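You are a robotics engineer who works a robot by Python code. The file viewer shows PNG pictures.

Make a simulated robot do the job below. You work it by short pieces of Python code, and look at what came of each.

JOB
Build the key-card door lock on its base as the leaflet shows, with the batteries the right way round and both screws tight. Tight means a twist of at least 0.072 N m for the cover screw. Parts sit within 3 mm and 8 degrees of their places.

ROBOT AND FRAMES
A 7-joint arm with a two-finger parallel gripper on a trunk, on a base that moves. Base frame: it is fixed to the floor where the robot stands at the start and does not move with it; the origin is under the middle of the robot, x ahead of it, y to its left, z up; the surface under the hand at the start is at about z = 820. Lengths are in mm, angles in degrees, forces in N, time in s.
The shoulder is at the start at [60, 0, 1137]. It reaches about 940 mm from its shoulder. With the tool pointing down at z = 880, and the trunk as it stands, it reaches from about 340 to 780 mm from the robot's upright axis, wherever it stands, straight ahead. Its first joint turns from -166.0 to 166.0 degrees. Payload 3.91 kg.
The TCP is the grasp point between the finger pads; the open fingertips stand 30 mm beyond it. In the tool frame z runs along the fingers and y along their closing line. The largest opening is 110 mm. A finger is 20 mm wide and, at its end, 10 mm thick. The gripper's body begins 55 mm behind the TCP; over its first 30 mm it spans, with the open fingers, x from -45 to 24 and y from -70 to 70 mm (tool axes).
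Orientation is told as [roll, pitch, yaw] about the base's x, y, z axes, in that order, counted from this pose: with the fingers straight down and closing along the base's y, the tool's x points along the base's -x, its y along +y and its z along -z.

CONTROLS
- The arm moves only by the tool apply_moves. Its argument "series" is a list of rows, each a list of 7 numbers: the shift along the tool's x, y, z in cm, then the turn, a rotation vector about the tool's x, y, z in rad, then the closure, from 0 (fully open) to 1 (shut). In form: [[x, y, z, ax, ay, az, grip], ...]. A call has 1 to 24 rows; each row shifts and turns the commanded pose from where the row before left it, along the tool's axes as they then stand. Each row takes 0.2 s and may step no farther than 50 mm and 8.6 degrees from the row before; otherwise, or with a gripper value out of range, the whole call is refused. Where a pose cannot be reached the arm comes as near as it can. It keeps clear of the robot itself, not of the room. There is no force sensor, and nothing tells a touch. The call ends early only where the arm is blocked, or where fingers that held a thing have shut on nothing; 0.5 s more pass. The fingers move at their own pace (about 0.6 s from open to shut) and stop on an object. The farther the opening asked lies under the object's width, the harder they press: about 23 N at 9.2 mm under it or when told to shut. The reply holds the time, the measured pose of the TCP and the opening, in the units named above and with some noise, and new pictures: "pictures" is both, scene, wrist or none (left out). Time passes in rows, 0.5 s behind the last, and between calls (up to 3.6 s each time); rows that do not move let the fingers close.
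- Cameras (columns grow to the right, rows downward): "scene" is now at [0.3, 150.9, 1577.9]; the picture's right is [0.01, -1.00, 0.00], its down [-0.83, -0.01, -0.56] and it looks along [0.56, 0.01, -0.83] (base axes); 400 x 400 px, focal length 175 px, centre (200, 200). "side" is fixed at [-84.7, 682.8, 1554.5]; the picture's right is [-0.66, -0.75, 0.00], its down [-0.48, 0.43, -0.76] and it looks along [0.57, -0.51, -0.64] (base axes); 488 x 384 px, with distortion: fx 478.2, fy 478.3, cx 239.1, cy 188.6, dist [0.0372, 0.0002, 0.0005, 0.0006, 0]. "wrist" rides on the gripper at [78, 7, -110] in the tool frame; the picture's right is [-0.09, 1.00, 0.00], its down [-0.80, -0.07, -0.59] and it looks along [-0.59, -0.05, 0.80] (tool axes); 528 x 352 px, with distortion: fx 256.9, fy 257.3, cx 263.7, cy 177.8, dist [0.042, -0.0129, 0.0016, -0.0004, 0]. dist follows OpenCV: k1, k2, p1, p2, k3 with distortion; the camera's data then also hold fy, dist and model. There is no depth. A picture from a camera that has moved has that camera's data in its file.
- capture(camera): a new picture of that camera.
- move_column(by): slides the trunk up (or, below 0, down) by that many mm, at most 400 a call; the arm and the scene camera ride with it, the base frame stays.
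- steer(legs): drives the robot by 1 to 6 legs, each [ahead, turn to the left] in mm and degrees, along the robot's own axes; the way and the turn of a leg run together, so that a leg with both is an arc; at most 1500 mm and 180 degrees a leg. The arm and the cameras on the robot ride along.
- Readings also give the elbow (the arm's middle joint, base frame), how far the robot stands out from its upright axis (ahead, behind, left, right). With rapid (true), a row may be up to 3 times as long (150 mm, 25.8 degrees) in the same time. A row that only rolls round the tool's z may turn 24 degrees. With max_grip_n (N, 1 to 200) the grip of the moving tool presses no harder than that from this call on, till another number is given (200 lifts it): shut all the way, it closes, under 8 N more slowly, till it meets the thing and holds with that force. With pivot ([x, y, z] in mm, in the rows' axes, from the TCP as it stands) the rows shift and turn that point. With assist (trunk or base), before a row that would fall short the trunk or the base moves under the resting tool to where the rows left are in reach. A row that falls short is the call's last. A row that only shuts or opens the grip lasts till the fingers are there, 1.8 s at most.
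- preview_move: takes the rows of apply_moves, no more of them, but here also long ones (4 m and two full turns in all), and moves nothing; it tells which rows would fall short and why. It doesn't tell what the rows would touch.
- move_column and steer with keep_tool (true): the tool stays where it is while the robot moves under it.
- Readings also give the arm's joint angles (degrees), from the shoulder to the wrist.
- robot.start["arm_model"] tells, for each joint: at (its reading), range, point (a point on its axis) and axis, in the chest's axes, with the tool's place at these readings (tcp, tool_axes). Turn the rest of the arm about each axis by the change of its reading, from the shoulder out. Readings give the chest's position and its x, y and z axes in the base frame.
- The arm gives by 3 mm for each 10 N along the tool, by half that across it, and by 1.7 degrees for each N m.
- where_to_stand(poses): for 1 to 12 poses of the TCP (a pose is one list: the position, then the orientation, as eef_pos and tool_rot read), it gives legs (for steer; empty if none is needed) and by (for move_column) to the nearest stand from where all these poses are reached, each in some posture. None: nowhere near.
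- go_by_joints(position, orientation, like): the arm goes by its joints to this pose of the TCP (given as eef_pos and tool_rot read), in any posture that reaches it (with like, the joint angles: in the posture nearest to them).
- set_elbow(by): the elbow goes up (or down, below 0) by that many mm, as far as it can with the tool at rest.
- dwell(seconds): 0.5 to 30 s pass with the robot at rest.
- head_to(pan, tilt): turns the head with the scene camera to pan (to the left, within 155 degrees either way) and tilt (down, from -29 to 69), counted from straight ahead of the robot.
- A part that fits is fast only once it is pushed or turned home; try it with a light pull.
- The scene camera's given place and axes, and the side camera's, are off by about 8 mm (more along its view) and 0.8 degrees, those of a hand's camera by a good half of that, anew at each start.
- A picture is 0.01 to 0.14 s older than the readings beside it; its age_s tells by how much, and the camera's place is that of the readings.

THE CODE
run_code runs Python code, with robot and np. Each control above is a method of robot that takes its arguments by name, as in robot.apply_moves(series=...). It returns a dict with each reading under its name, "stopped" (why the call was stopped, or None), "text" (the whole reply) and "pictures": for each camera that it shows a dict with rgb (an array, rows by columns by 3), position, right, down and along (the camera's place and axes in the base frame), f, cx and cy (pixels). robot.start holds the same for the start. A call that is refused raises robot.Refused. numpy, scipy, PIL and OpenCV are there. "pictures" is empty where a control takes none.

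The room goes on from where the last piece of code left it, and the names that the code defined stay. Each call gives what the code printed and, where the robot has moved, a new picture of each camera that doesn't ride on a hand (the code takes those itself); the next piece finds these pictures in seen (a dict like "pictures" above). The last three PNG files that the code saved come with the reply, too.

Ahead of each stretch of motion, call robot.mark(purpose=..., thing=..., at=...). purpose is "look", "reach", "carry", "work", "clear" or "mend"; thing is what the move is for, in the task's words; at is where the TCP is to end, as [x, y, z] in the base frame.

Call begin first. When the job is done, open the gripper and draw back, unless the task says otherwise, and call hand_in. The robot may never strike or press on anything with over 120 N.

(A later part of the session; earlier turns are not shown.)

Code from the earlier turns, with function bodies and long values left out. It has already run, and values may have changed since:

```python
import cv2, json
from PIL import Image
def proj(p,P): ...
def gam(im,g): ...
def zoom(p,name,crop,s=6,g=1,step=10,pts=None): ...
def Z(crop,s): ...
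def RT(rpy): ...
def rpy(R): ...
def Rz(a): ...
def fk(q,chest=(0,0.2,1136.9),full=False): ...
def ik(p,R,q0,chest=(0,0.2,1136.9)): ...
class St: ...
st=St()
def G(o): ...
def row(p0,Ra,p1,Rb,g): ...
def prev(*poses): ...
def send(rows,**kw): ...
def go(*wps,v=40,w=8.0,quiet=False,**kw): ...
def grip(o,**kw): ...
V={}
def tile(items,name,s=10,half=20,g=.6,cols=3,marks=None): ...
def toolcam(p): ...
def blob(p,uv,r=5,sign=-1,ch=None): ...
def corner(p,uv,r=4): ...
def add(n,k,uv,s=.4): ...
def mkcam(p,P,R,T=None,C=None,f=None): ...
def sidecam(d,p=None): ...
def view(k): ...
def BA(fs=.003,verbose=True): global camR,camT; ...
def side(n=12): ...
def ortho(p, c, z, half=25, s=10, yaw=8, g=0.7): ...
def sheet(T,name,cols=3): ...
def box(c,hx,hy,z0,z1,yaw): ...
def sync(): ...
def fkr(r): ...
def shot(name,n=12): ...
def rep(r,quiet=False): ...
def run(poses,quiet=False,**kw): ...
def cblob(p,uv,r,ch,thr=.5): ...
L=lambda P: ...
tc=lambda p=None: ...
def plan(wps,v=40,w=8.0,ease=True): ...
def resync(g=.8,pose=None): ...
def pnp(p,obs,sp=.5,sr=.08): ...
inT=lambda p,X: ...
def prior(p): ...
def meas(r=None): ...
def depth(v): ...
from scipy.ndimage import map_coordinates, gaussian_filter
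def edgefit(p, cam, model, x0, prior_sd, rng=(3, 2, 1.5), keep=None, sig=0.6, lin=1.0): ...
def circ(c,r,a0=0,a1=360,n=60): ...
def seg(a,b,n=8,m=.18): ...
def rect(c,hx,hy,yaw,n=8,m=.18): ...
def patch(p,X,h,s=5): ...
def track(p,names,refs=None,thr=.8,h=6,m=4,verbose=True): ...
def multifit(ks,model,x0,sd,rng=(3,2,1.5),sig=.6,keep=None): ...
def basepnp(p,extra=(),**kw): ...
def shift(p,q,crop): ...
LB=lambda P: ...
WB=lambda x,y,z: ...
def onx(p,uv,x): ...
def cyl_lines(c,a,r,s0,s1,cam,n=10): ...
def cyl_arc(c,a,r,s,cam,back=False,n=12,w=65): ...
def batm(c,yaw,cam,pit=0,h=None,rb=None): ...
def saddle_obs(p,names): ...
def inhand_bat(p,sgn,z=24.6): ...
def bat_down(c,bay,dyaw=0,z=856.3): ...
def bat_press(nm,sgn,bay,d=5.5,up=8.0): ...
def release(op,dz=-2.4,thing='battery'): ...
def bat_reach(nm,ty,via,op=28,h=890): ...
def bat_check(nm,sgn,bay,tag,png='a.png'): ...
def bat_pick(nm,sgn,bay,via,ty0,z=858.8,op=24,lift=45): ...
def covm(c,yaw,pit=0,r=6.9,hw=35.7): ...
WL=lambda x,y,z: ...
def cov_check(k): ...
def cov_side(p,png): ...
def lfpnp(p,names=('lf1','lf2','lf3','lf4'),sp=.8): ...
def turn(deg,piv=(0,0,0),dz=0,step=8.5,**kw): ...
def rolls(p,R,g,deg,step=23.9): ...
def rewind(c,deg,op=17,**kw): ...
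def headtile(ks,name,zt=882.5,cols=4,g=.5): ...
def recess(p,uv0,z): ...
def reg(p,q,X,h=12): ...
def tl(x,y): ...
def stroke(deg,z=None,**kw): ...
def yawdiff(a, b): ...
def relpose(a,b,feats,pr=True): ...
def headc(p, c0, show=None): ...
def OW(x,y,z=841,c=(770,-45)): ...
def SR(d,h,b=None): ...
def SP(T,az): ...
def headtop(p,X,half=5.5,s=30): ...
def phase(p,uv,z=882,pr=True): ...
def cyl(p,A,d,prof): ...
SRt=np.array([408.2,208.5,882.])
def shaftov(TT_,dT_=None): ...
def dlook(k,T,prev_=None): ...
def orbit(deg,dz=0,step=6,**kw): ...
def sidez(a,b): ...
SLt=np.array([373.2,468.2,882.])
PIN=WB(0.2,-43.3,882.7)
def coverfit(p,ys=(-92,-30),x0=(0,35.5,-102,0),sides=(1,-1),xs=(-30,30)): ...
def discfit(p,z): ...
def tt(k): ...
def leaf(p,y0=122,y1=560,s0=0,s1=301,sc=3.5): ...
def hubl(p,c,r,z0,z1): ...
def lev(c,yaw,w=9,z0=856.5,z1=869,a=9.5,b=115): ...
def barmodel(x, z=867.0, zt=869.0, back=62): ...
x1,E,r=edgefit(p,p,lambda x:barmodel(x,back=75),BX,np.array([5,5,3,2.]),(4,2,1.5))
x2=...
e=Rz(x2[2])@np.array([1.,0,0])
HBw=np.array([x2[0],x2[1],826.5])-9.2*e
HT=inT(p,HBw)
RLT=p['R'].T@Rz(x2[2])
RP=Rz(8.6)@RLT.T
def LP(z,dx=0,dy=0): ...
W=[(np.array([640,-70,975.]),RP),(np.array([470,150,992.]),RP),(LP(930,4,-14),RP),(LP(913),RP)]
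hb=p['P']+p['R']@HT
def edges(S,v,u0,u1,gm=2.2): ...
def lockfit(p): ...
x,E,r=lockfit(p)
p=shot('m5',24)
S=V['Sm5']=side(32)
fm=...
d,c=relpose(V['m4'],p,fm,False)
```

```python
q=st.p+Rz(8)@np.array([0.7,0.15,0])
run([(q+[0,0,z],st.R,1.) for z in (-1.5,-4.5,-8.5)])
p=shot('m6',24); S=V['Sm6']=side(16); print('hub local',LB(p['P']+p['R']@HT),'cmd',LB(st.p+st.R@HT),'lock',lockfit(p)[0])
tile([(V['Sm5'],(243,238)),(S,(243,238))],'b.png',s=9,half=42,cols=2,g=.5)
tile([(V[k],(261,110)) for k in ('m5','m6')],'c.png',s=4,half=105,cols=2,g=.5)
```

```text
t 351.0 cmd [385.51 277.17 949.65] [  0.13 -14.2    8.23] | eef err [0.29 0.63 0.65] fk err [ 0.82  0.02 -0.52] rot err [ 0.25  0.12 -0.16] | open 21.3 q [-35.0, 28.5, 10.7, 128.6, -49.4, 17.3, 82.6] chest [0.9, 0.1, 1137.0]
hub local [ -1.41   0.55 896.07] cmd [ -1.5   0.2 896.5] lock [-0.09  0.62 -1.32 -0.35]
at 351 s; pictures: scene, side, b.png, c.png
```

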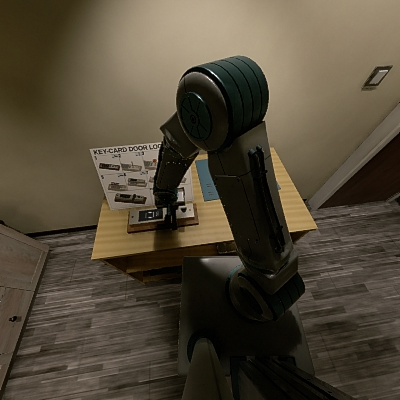

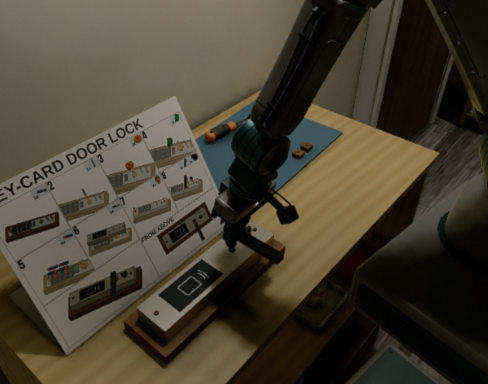

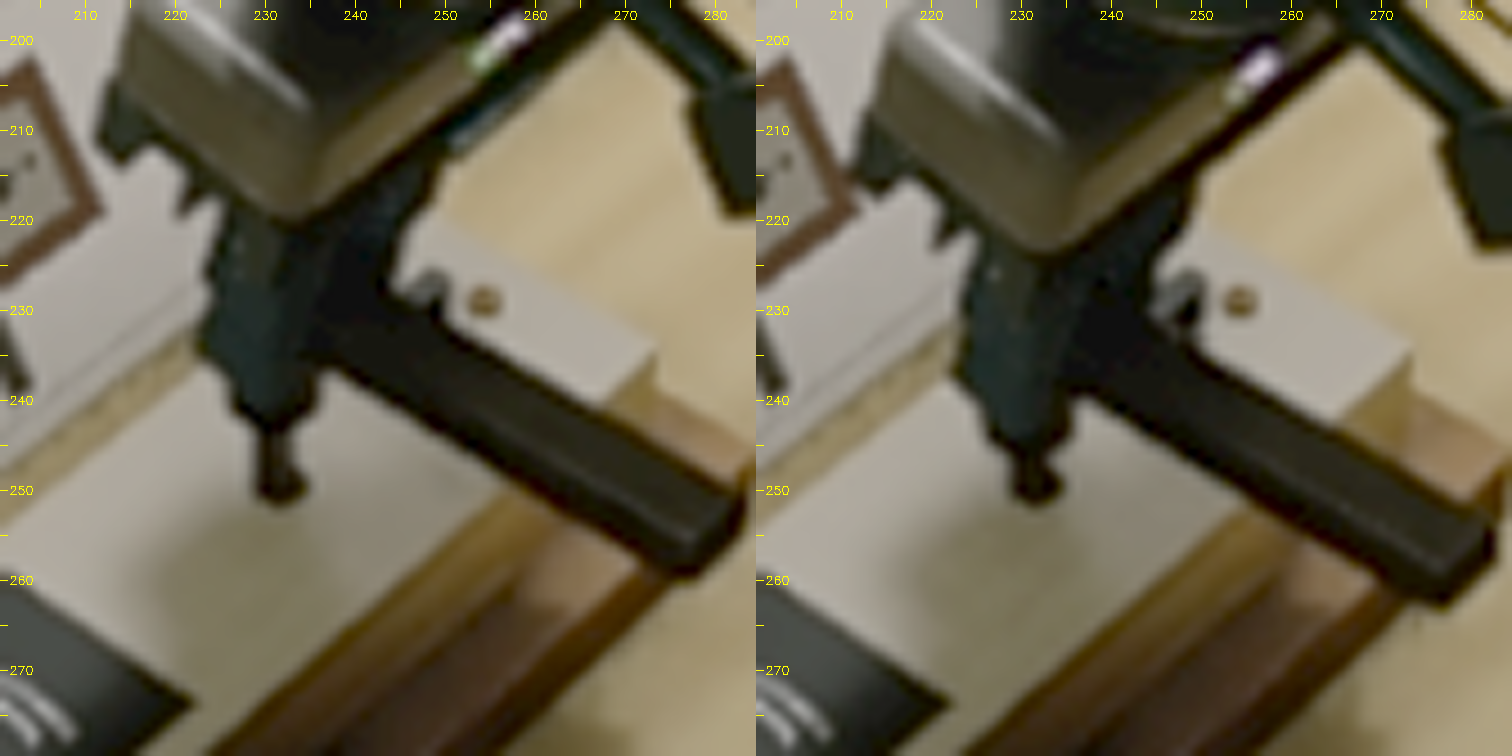

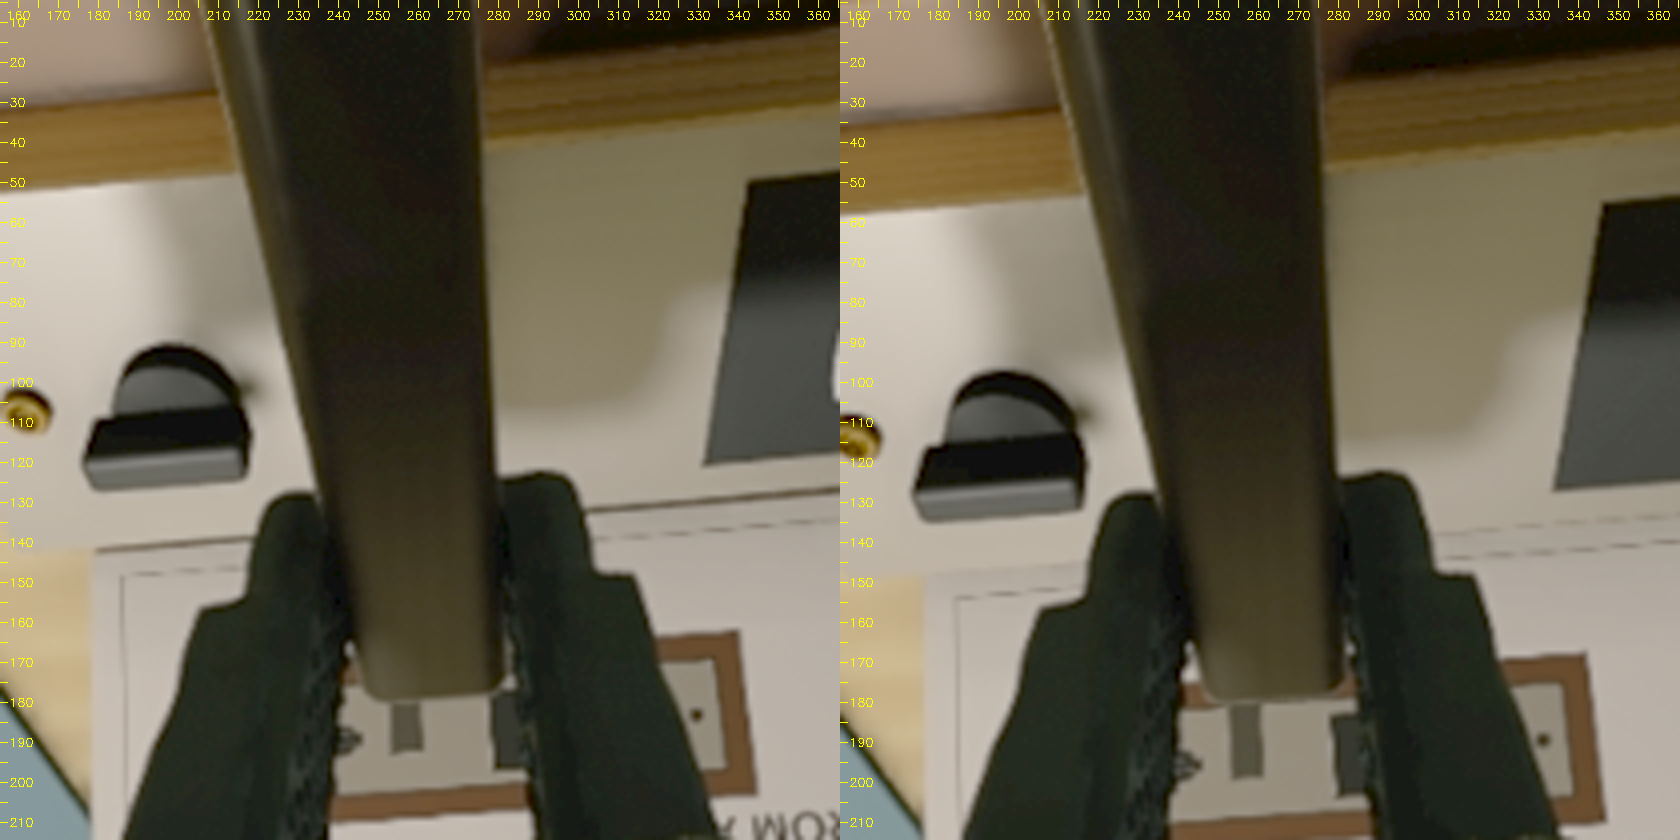

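```python
robot.mark(purpose='work',thing='lever',at=[float(x) for x in st.p+[0,0,-18.7]])
go((st.p+[0,0,-19.5],None,None,5.5))
def lv(k):
    p=shot(k,24); V['S'+k]=side(16); print(k,'hub local',LB(p['P']+p['R']@HT),'cmd',LB(st.p+st.R@HT),'lock',lockfit(p)[0]); return p
p=lv('m7')
tile([(V['Sm6'],(243,238)),(V['Sm7'],(243,238))],'b.png',s=9,half=42,cols=2,g=.5)
zoom(p,'c.png',(60,0,460,230),3.5,.55,20)
```

```text
t 352.4 cmd [385.51 277.17 930.15] [  0.13 -14.2    8.23] | eef err [ 1.19 -0.27  1.55] fk err [ 1.44 -0.81  0.49] rot err [ 0.14  0.02 -0.13] | open 21.3 q [-38.9, 31.0, 6.2, 128.6, -52.7, 14.3, 86.5] chest [1.1, -0.2, 1137.0]
m7 hub local [ -0.09  -0.62 877.86] cmd [ -1.5   0.2 877. ] lock [-3.01  4.52  5.94 -0.26]
at 352 s; pictures: scene, side, b.png, c.png
```

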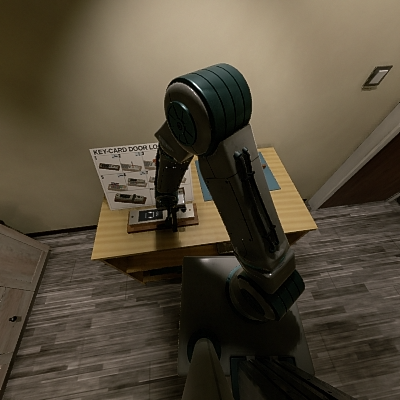

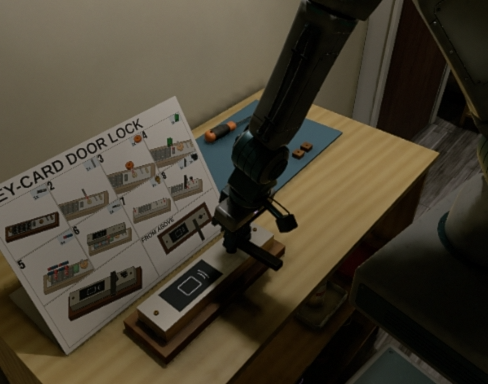

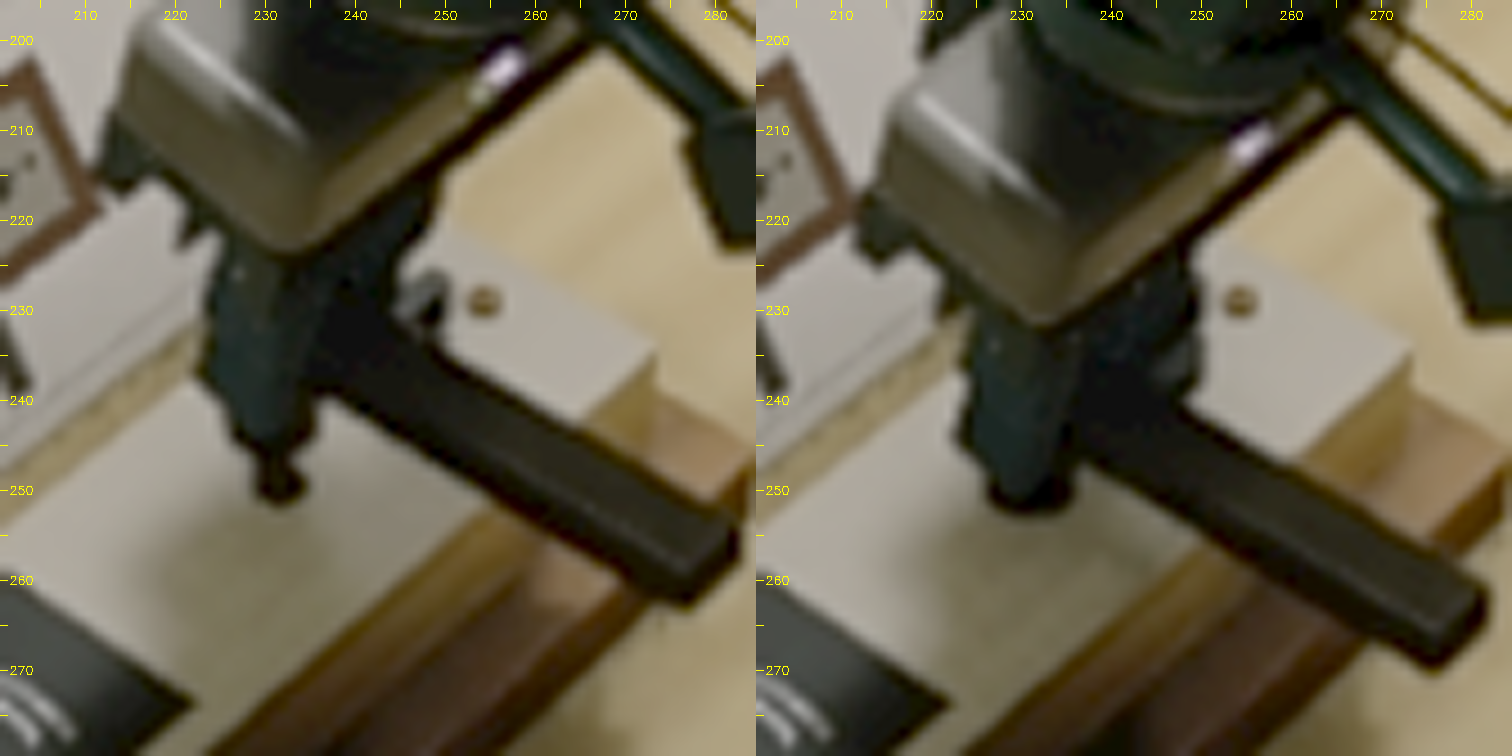

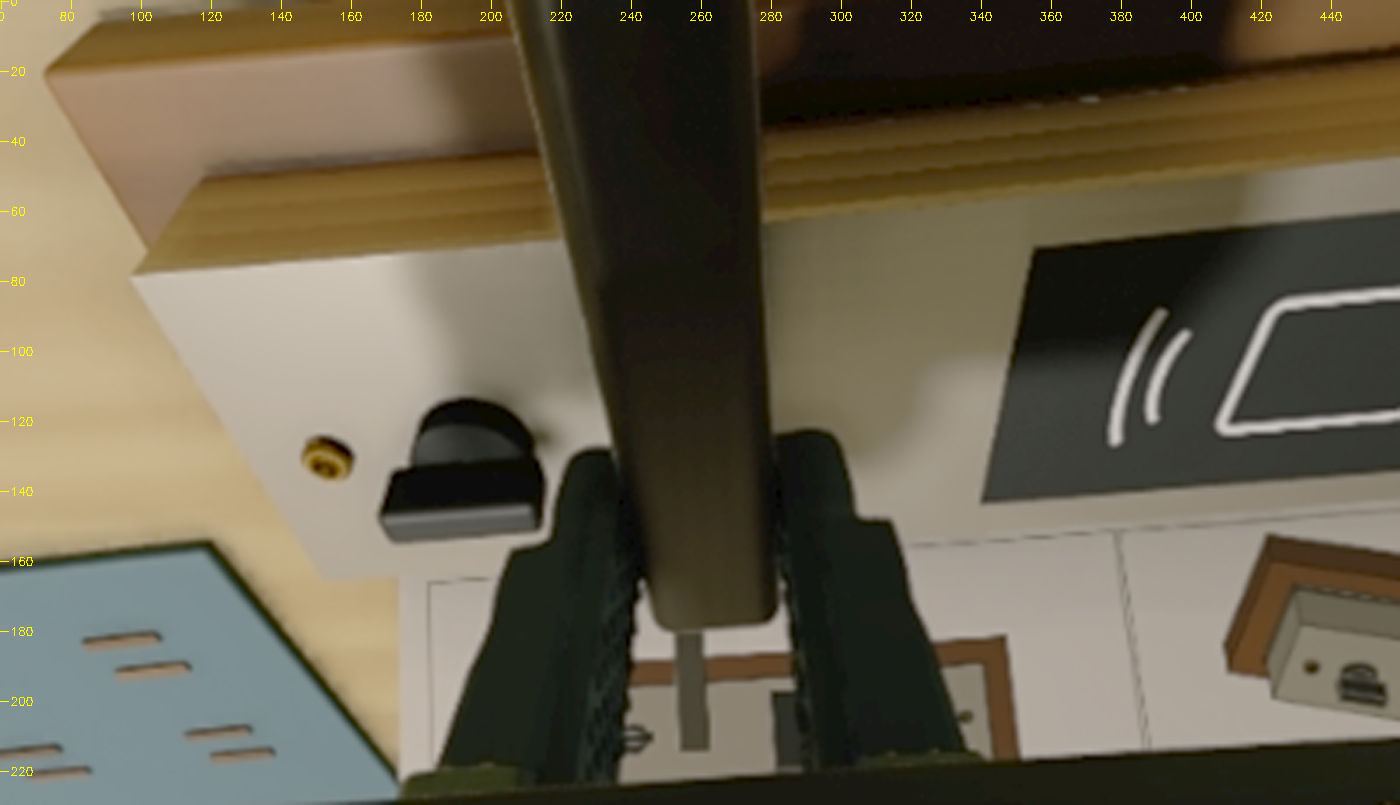

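```python
f7=[((74,21),8,839),((100,77),7,877.8),((153,130),10,881),((172,149),8,898),((193,117),9,880),((356,72),8,877.8),((342,141),8,877.8),((387,107),22,877.8),((119,157),8,826.5),((98,186),18,829),((345,184),8,850),((423,156),8,835),((442,193),15,860),((428,88),9,877.8)]
def lv2(k):
    p=shot(k,24); V['S'+k]=side(16); d,c=relpose(V['m7'],p,f7,False); print(k,'moved',d,'cmd moved',p['cp']-V['m7']['cp'],'lever in hand',shift(V['m7'],p,(262,170,282,182)),'free end in side view',shift(V['Sm7'],V['S'+k],(270,258,285,272)))
go((st.p+[0,0,-7],None,None,2.5)); lv2('m8')
tile([(V['Sm7'],(243,238)),(V['Sm8'],(243,238))],'b.png',s=9,half=42,cols=2,g=.5)
```

```text
t 353.2 cmd [385.51 277.17 923.15] [  0.13 -14.2    8.23] | eef err [ 1.09 -0.27  8.45] fk err [1.62 0.58 9.2 ] rot err [ 0.23 -0.25  0.01] | open 21.4 q [-39.5, 31.2, 5.6, 128.5, -53.1, 13.8, 86.9] chest [0.5, -0.6, 1139.1]
m8 moved [-0.07 -0.04 -0.14  0.15 -0.21  0.07] cmd moved [ 0.  0. -7.] lever in hand [0.01 0.03] free end in side view [-0.    0.01]
at 353 s; pictures: scene, side, b.png
```

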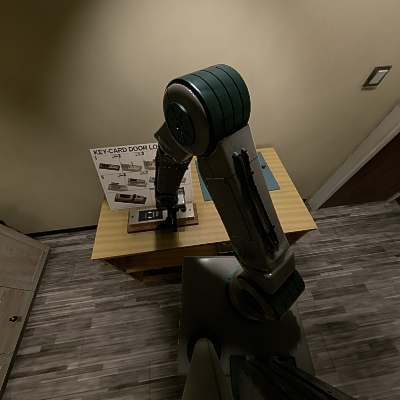

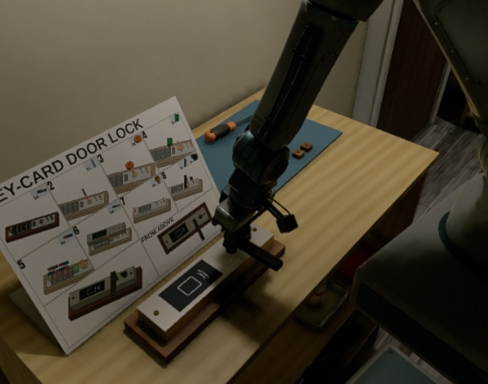

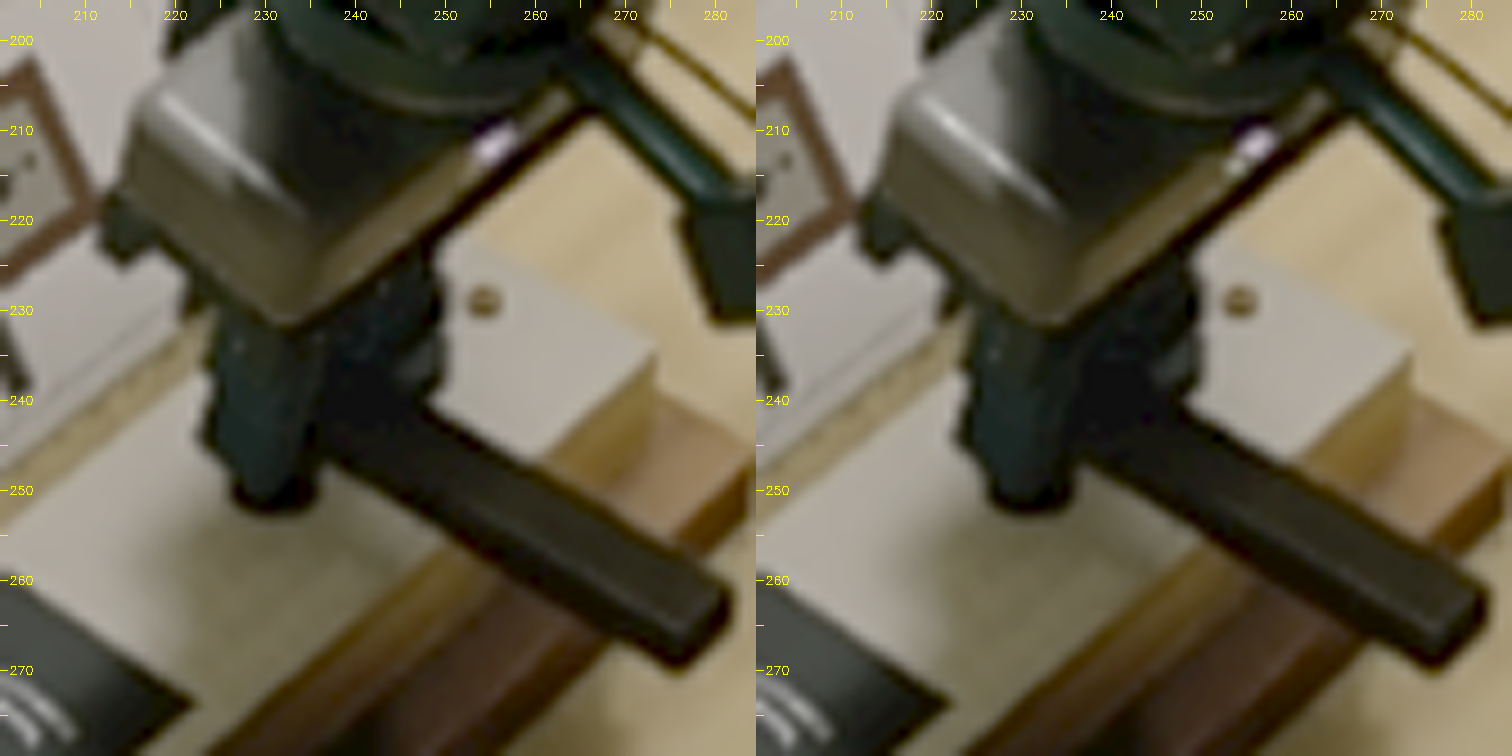

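```python
xy=st.p[:2].copy()
run([(np.array([*xy,z]),st.R,1.) for z in (928,931.5,933.2)]); lv2('m9')
def vedge(S,u,v0,v1):
    g=(S['rgb'].astype(np.float32).mean(2)/255)**2.2; vs=np.arange(v0,v1,.05); d=np.gradient(map_coordinates(g,[vs,vs*0+u],order=3)); return vs[d.argmax()].round(2)
print('hub front edge',[vedge(V['Sm8'],u,248,257) for u in (230,231,232)],'model on cover',proj(S,circ(WB(0,0,877.8),10.6))[:,1].max().round(2))
print('thumb-turn',[vedge(V['Sm0'],u,237,245) for u in (244,245,246)],proj(S,circ(WB(0.2,-43.3,877.8),11))[:,1].max().round(2))
print('hub on mat',[vedge(V['Sm0'],u,106,112) for u in (258,259)],proj(S,circ([814,-186.5,826.5],10.6))[:,1].max().round(2))
```

```text
t 353.9 cmd [385.51 277.17 933.2 ] [  0.13 -14.2    8.23] | eef err [ 1.09 -0.27 -1.6 ] fk err [ 1.28 -0.73 -1.7 ] rot err [ 0.19 -0.17  0.  ] | open 21.7 q [-39.4, 30.8, 5.7, 128.8, -52.9, 13.9, 86.7] chest [1.5, -0.5, 1137.2]
m9 moved [-0.03 -0.03 -0.22  0.13 -0.21  0.1 ] cmd moved [0.   0.   3.05] lever in hand [0.06 0.11] free end in side view [-0.01 -0.02]
hub front edge [np.float64(253.5), np.float64(253.5), np.float64(253.45)] model on cover 253.35
thumb-turn [np.float64(241.25), np.float64(241.35), np.float64(241.3)] 240.97
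hub on mat [np.float64(110.1), np.float64(110.25)] 109.9
at 354 s; pictures: scene, side
```

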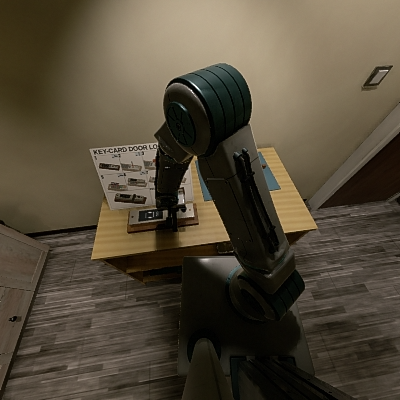

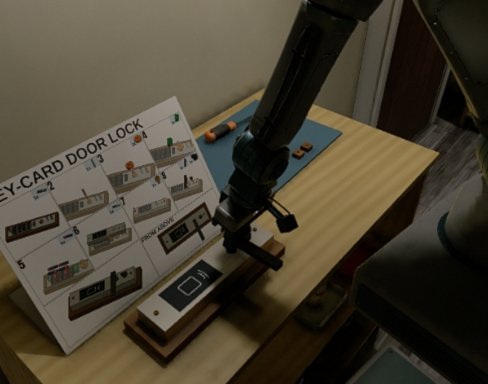

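```python
robot.mark(purpose='clear',thing='lever',at=[372.,275.,1040.])
run([(np.array([*xy,930.8]),st.R,1.),(np.array([*xy,930.8]),st.R,G(29))],quiet=True)
go(([xy[0]-3,xy[1],958],None,None,16),([372,275,1040],[0,-8,8.2],60),v=32)
p=shot('z0',32); S=V['Sz0']=side(32)
zoom(p,'a.png',(90,0,490,200),4,.6,20)
zoom(S,'b.png',(110,80,360,380),4,.6,20)
print(proj(p,SLt),proj(p,SRt))
```

```text
t 356.5 cmd [ 372.  275. 1040.] [ 0.  -8.   8.2] | eef err [ 0.7 -0.1 -0.7] fk err [ 2.11 -1.26 -0.09] rot err [0.03 0.09 0.09] | open 59.4 q [-16.1, 18.7, 31.3, 124.7, -25.3, 35.3, 57.5] chest [1.0, -0.5, 1137.4]
[465.99  61.57] [191.71  85.57]
at 356 s; pictures: scene, side, a.png, b.png
```

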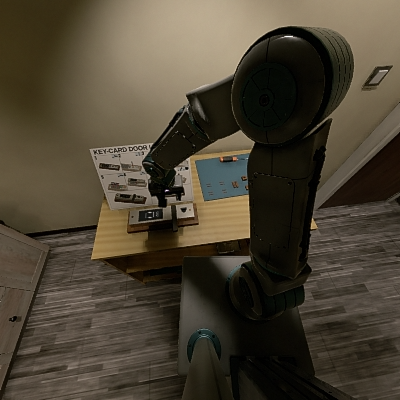

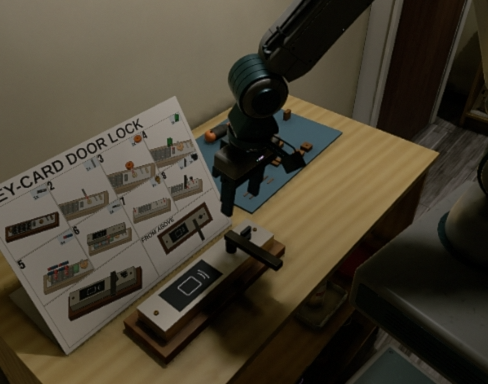

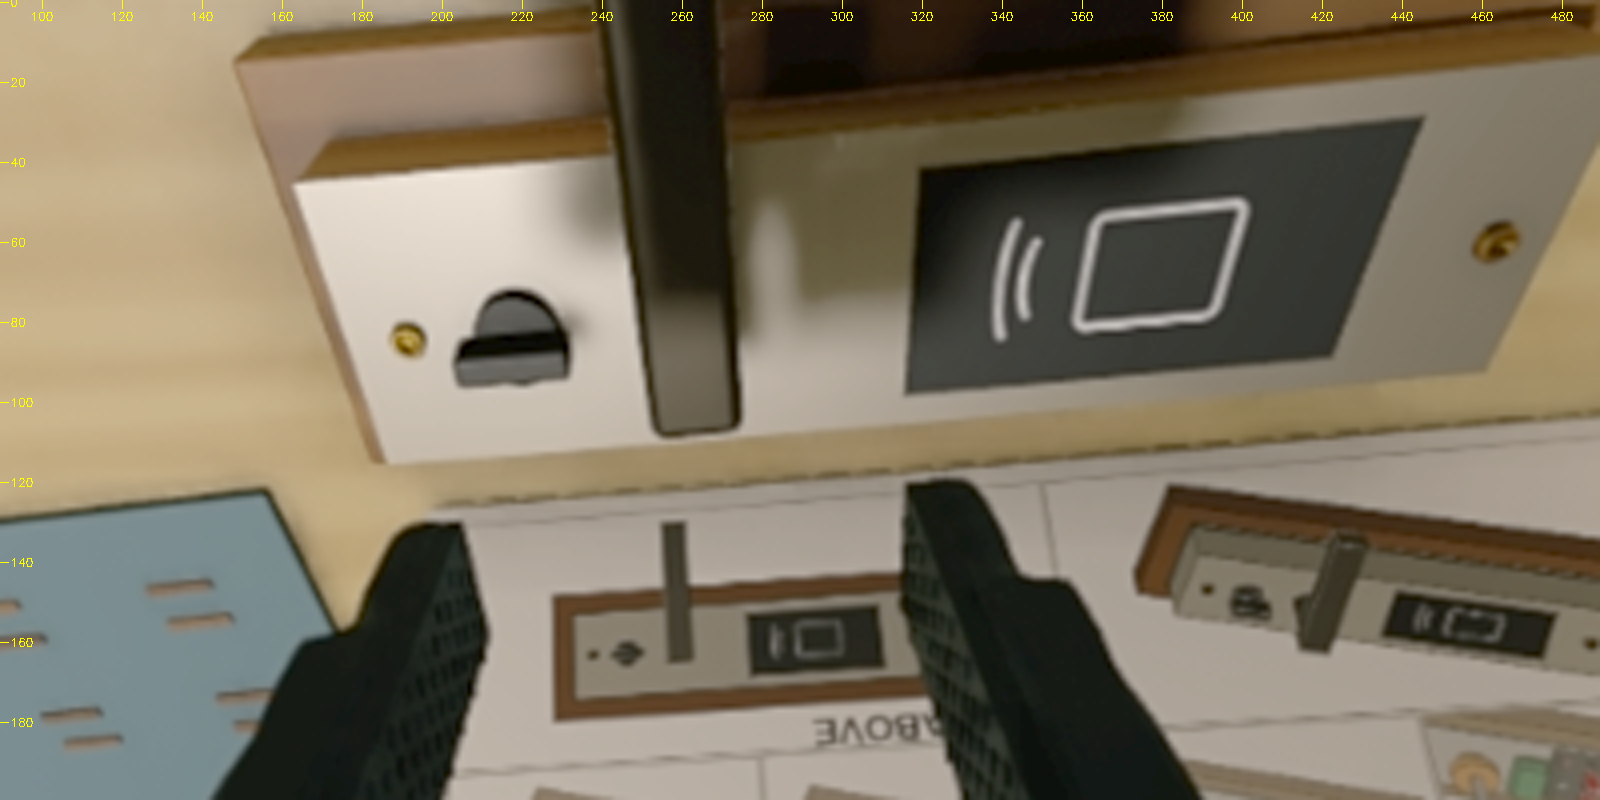

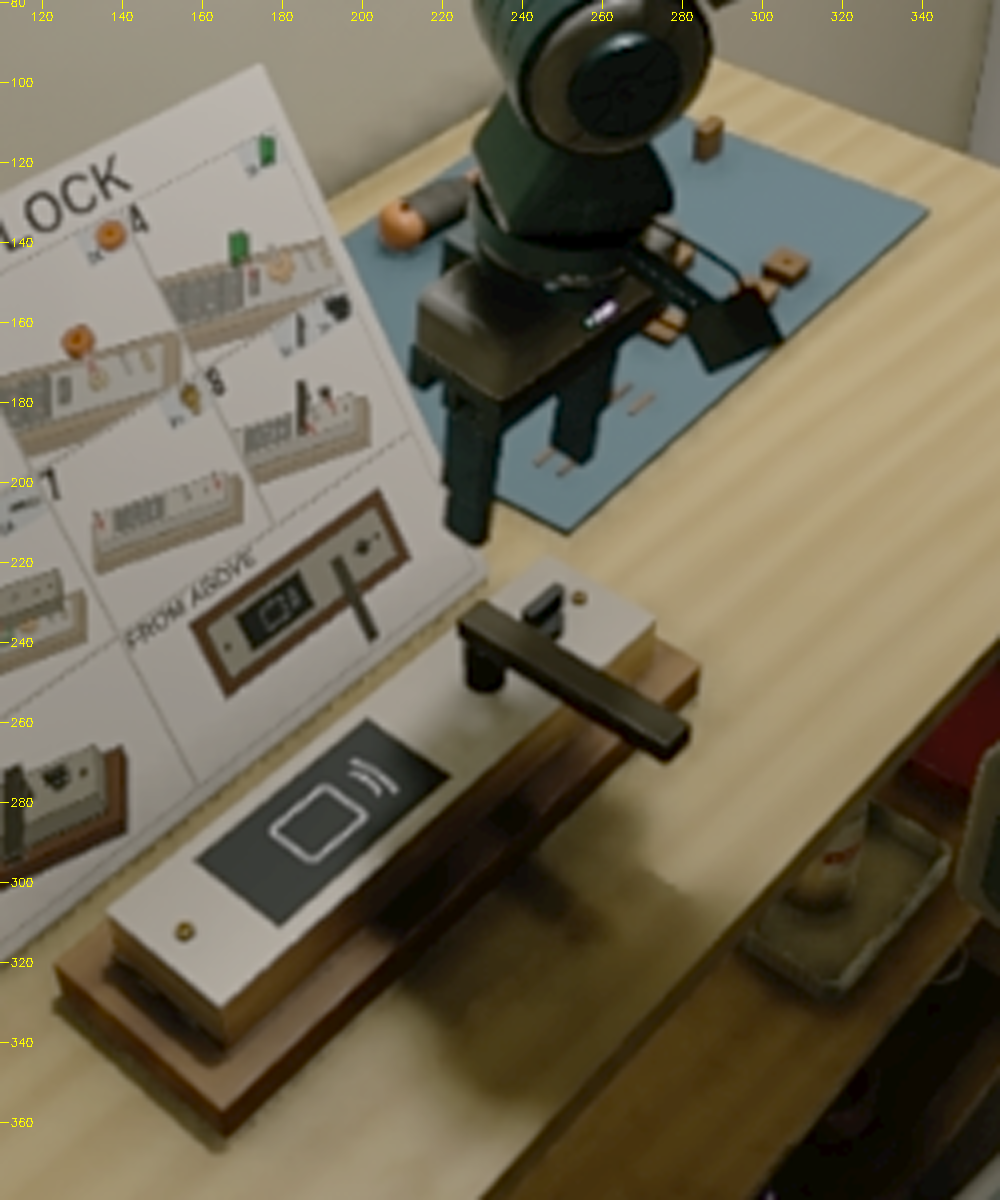

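```python
p=V['z0']; E0=WB(9.2,0,0)
x,E,r=edgefit(p,p,lambda x:barmodel(x,918.3,920.3,70),(E0[0],E0[1],8,10.6),np.array([5,5,3,2.]),(3,2,1.5)); print('lever end local',LB([x[0],x[1],0]),'yaw',x[2],'half width',x[3]); print('lock',lockfit(p)[0])
print('free end since release',shift(V['Sm8'],V['Sz0'],(270,258,285,272)),'hub edge',[vedge(V['Sz0'],u,248,257) for u in (230,231,232)])
Image.fromarray(np.vstack([ortho(p,WB(0,55,0),z,(40,150),5,8,.6) for z in (882,899.3)])).save('a.png')
S0=view('S'); a=S0['rgb'].astype(float); b=V['Sz0']['rgb'].astype(float)
sheet([cv2.resize(gam(im,.7),None,fx=1.7,fy=1.7,interpolation=cv2.INTER_CUBIC) for im in (S0['rgb'],V['Sz0']['rgb'])],'b.png',2)
print('leaflet',shift(S0,V['Sz0'],(20,120,150,260)),'base corner',shift(S0,V['Sz0'],(155,352,178,372)))
tile([(V['Sm3'],(259,106)),(V['Sm0'],(259,106))],'c.png',s=20,half=10,cols=2,g=.4)
```

```text
lever end local [ 9.54 -0.61  0.  ] yaw 8.319212896711123 half width 10.500870035093447
lock [-0.48  0.11  0.06 -0.15]
free end since release [0.16 0.16] hub edge [np.float64(253.5), np.float64(253.55), np.float64(253.5)]
leaflet [0. 0.] base corner [-0.1  -0.01]
at 356 s; pictures: a.png, b.png, c.png
```

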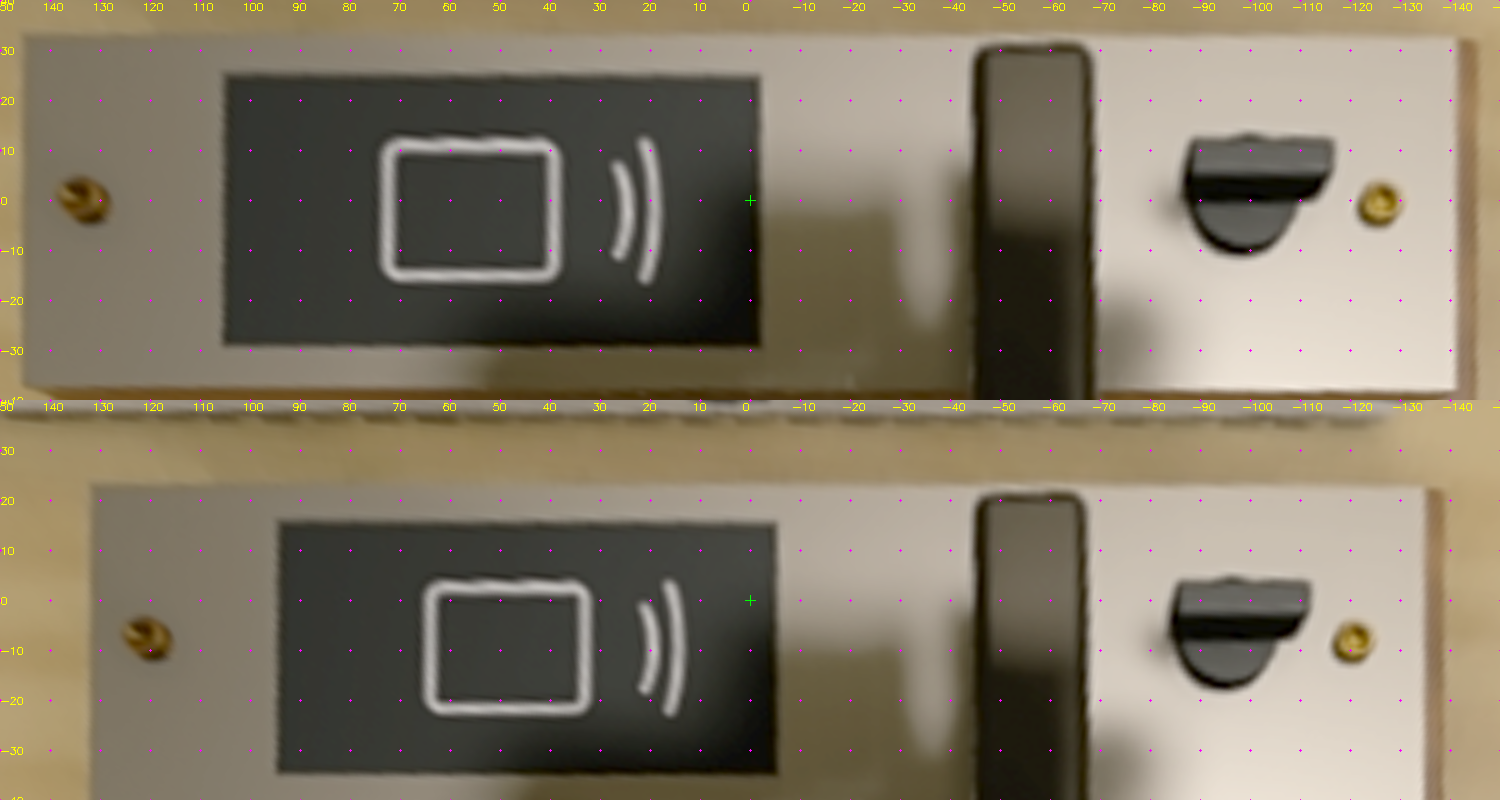

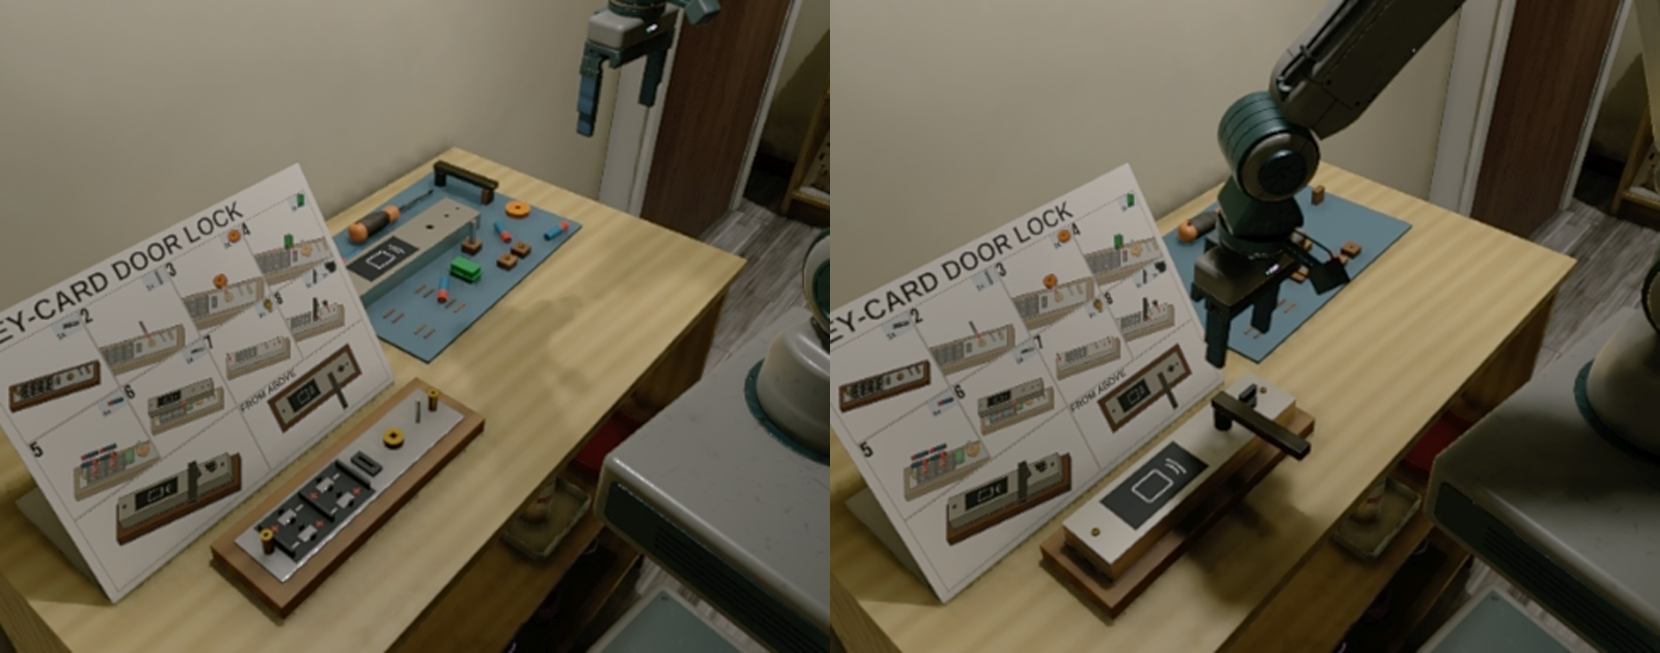

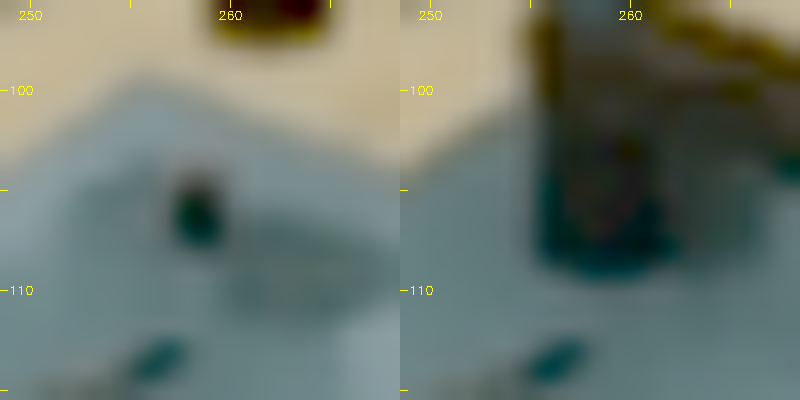

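Request:
hand_in()

```text
Handed in.
```

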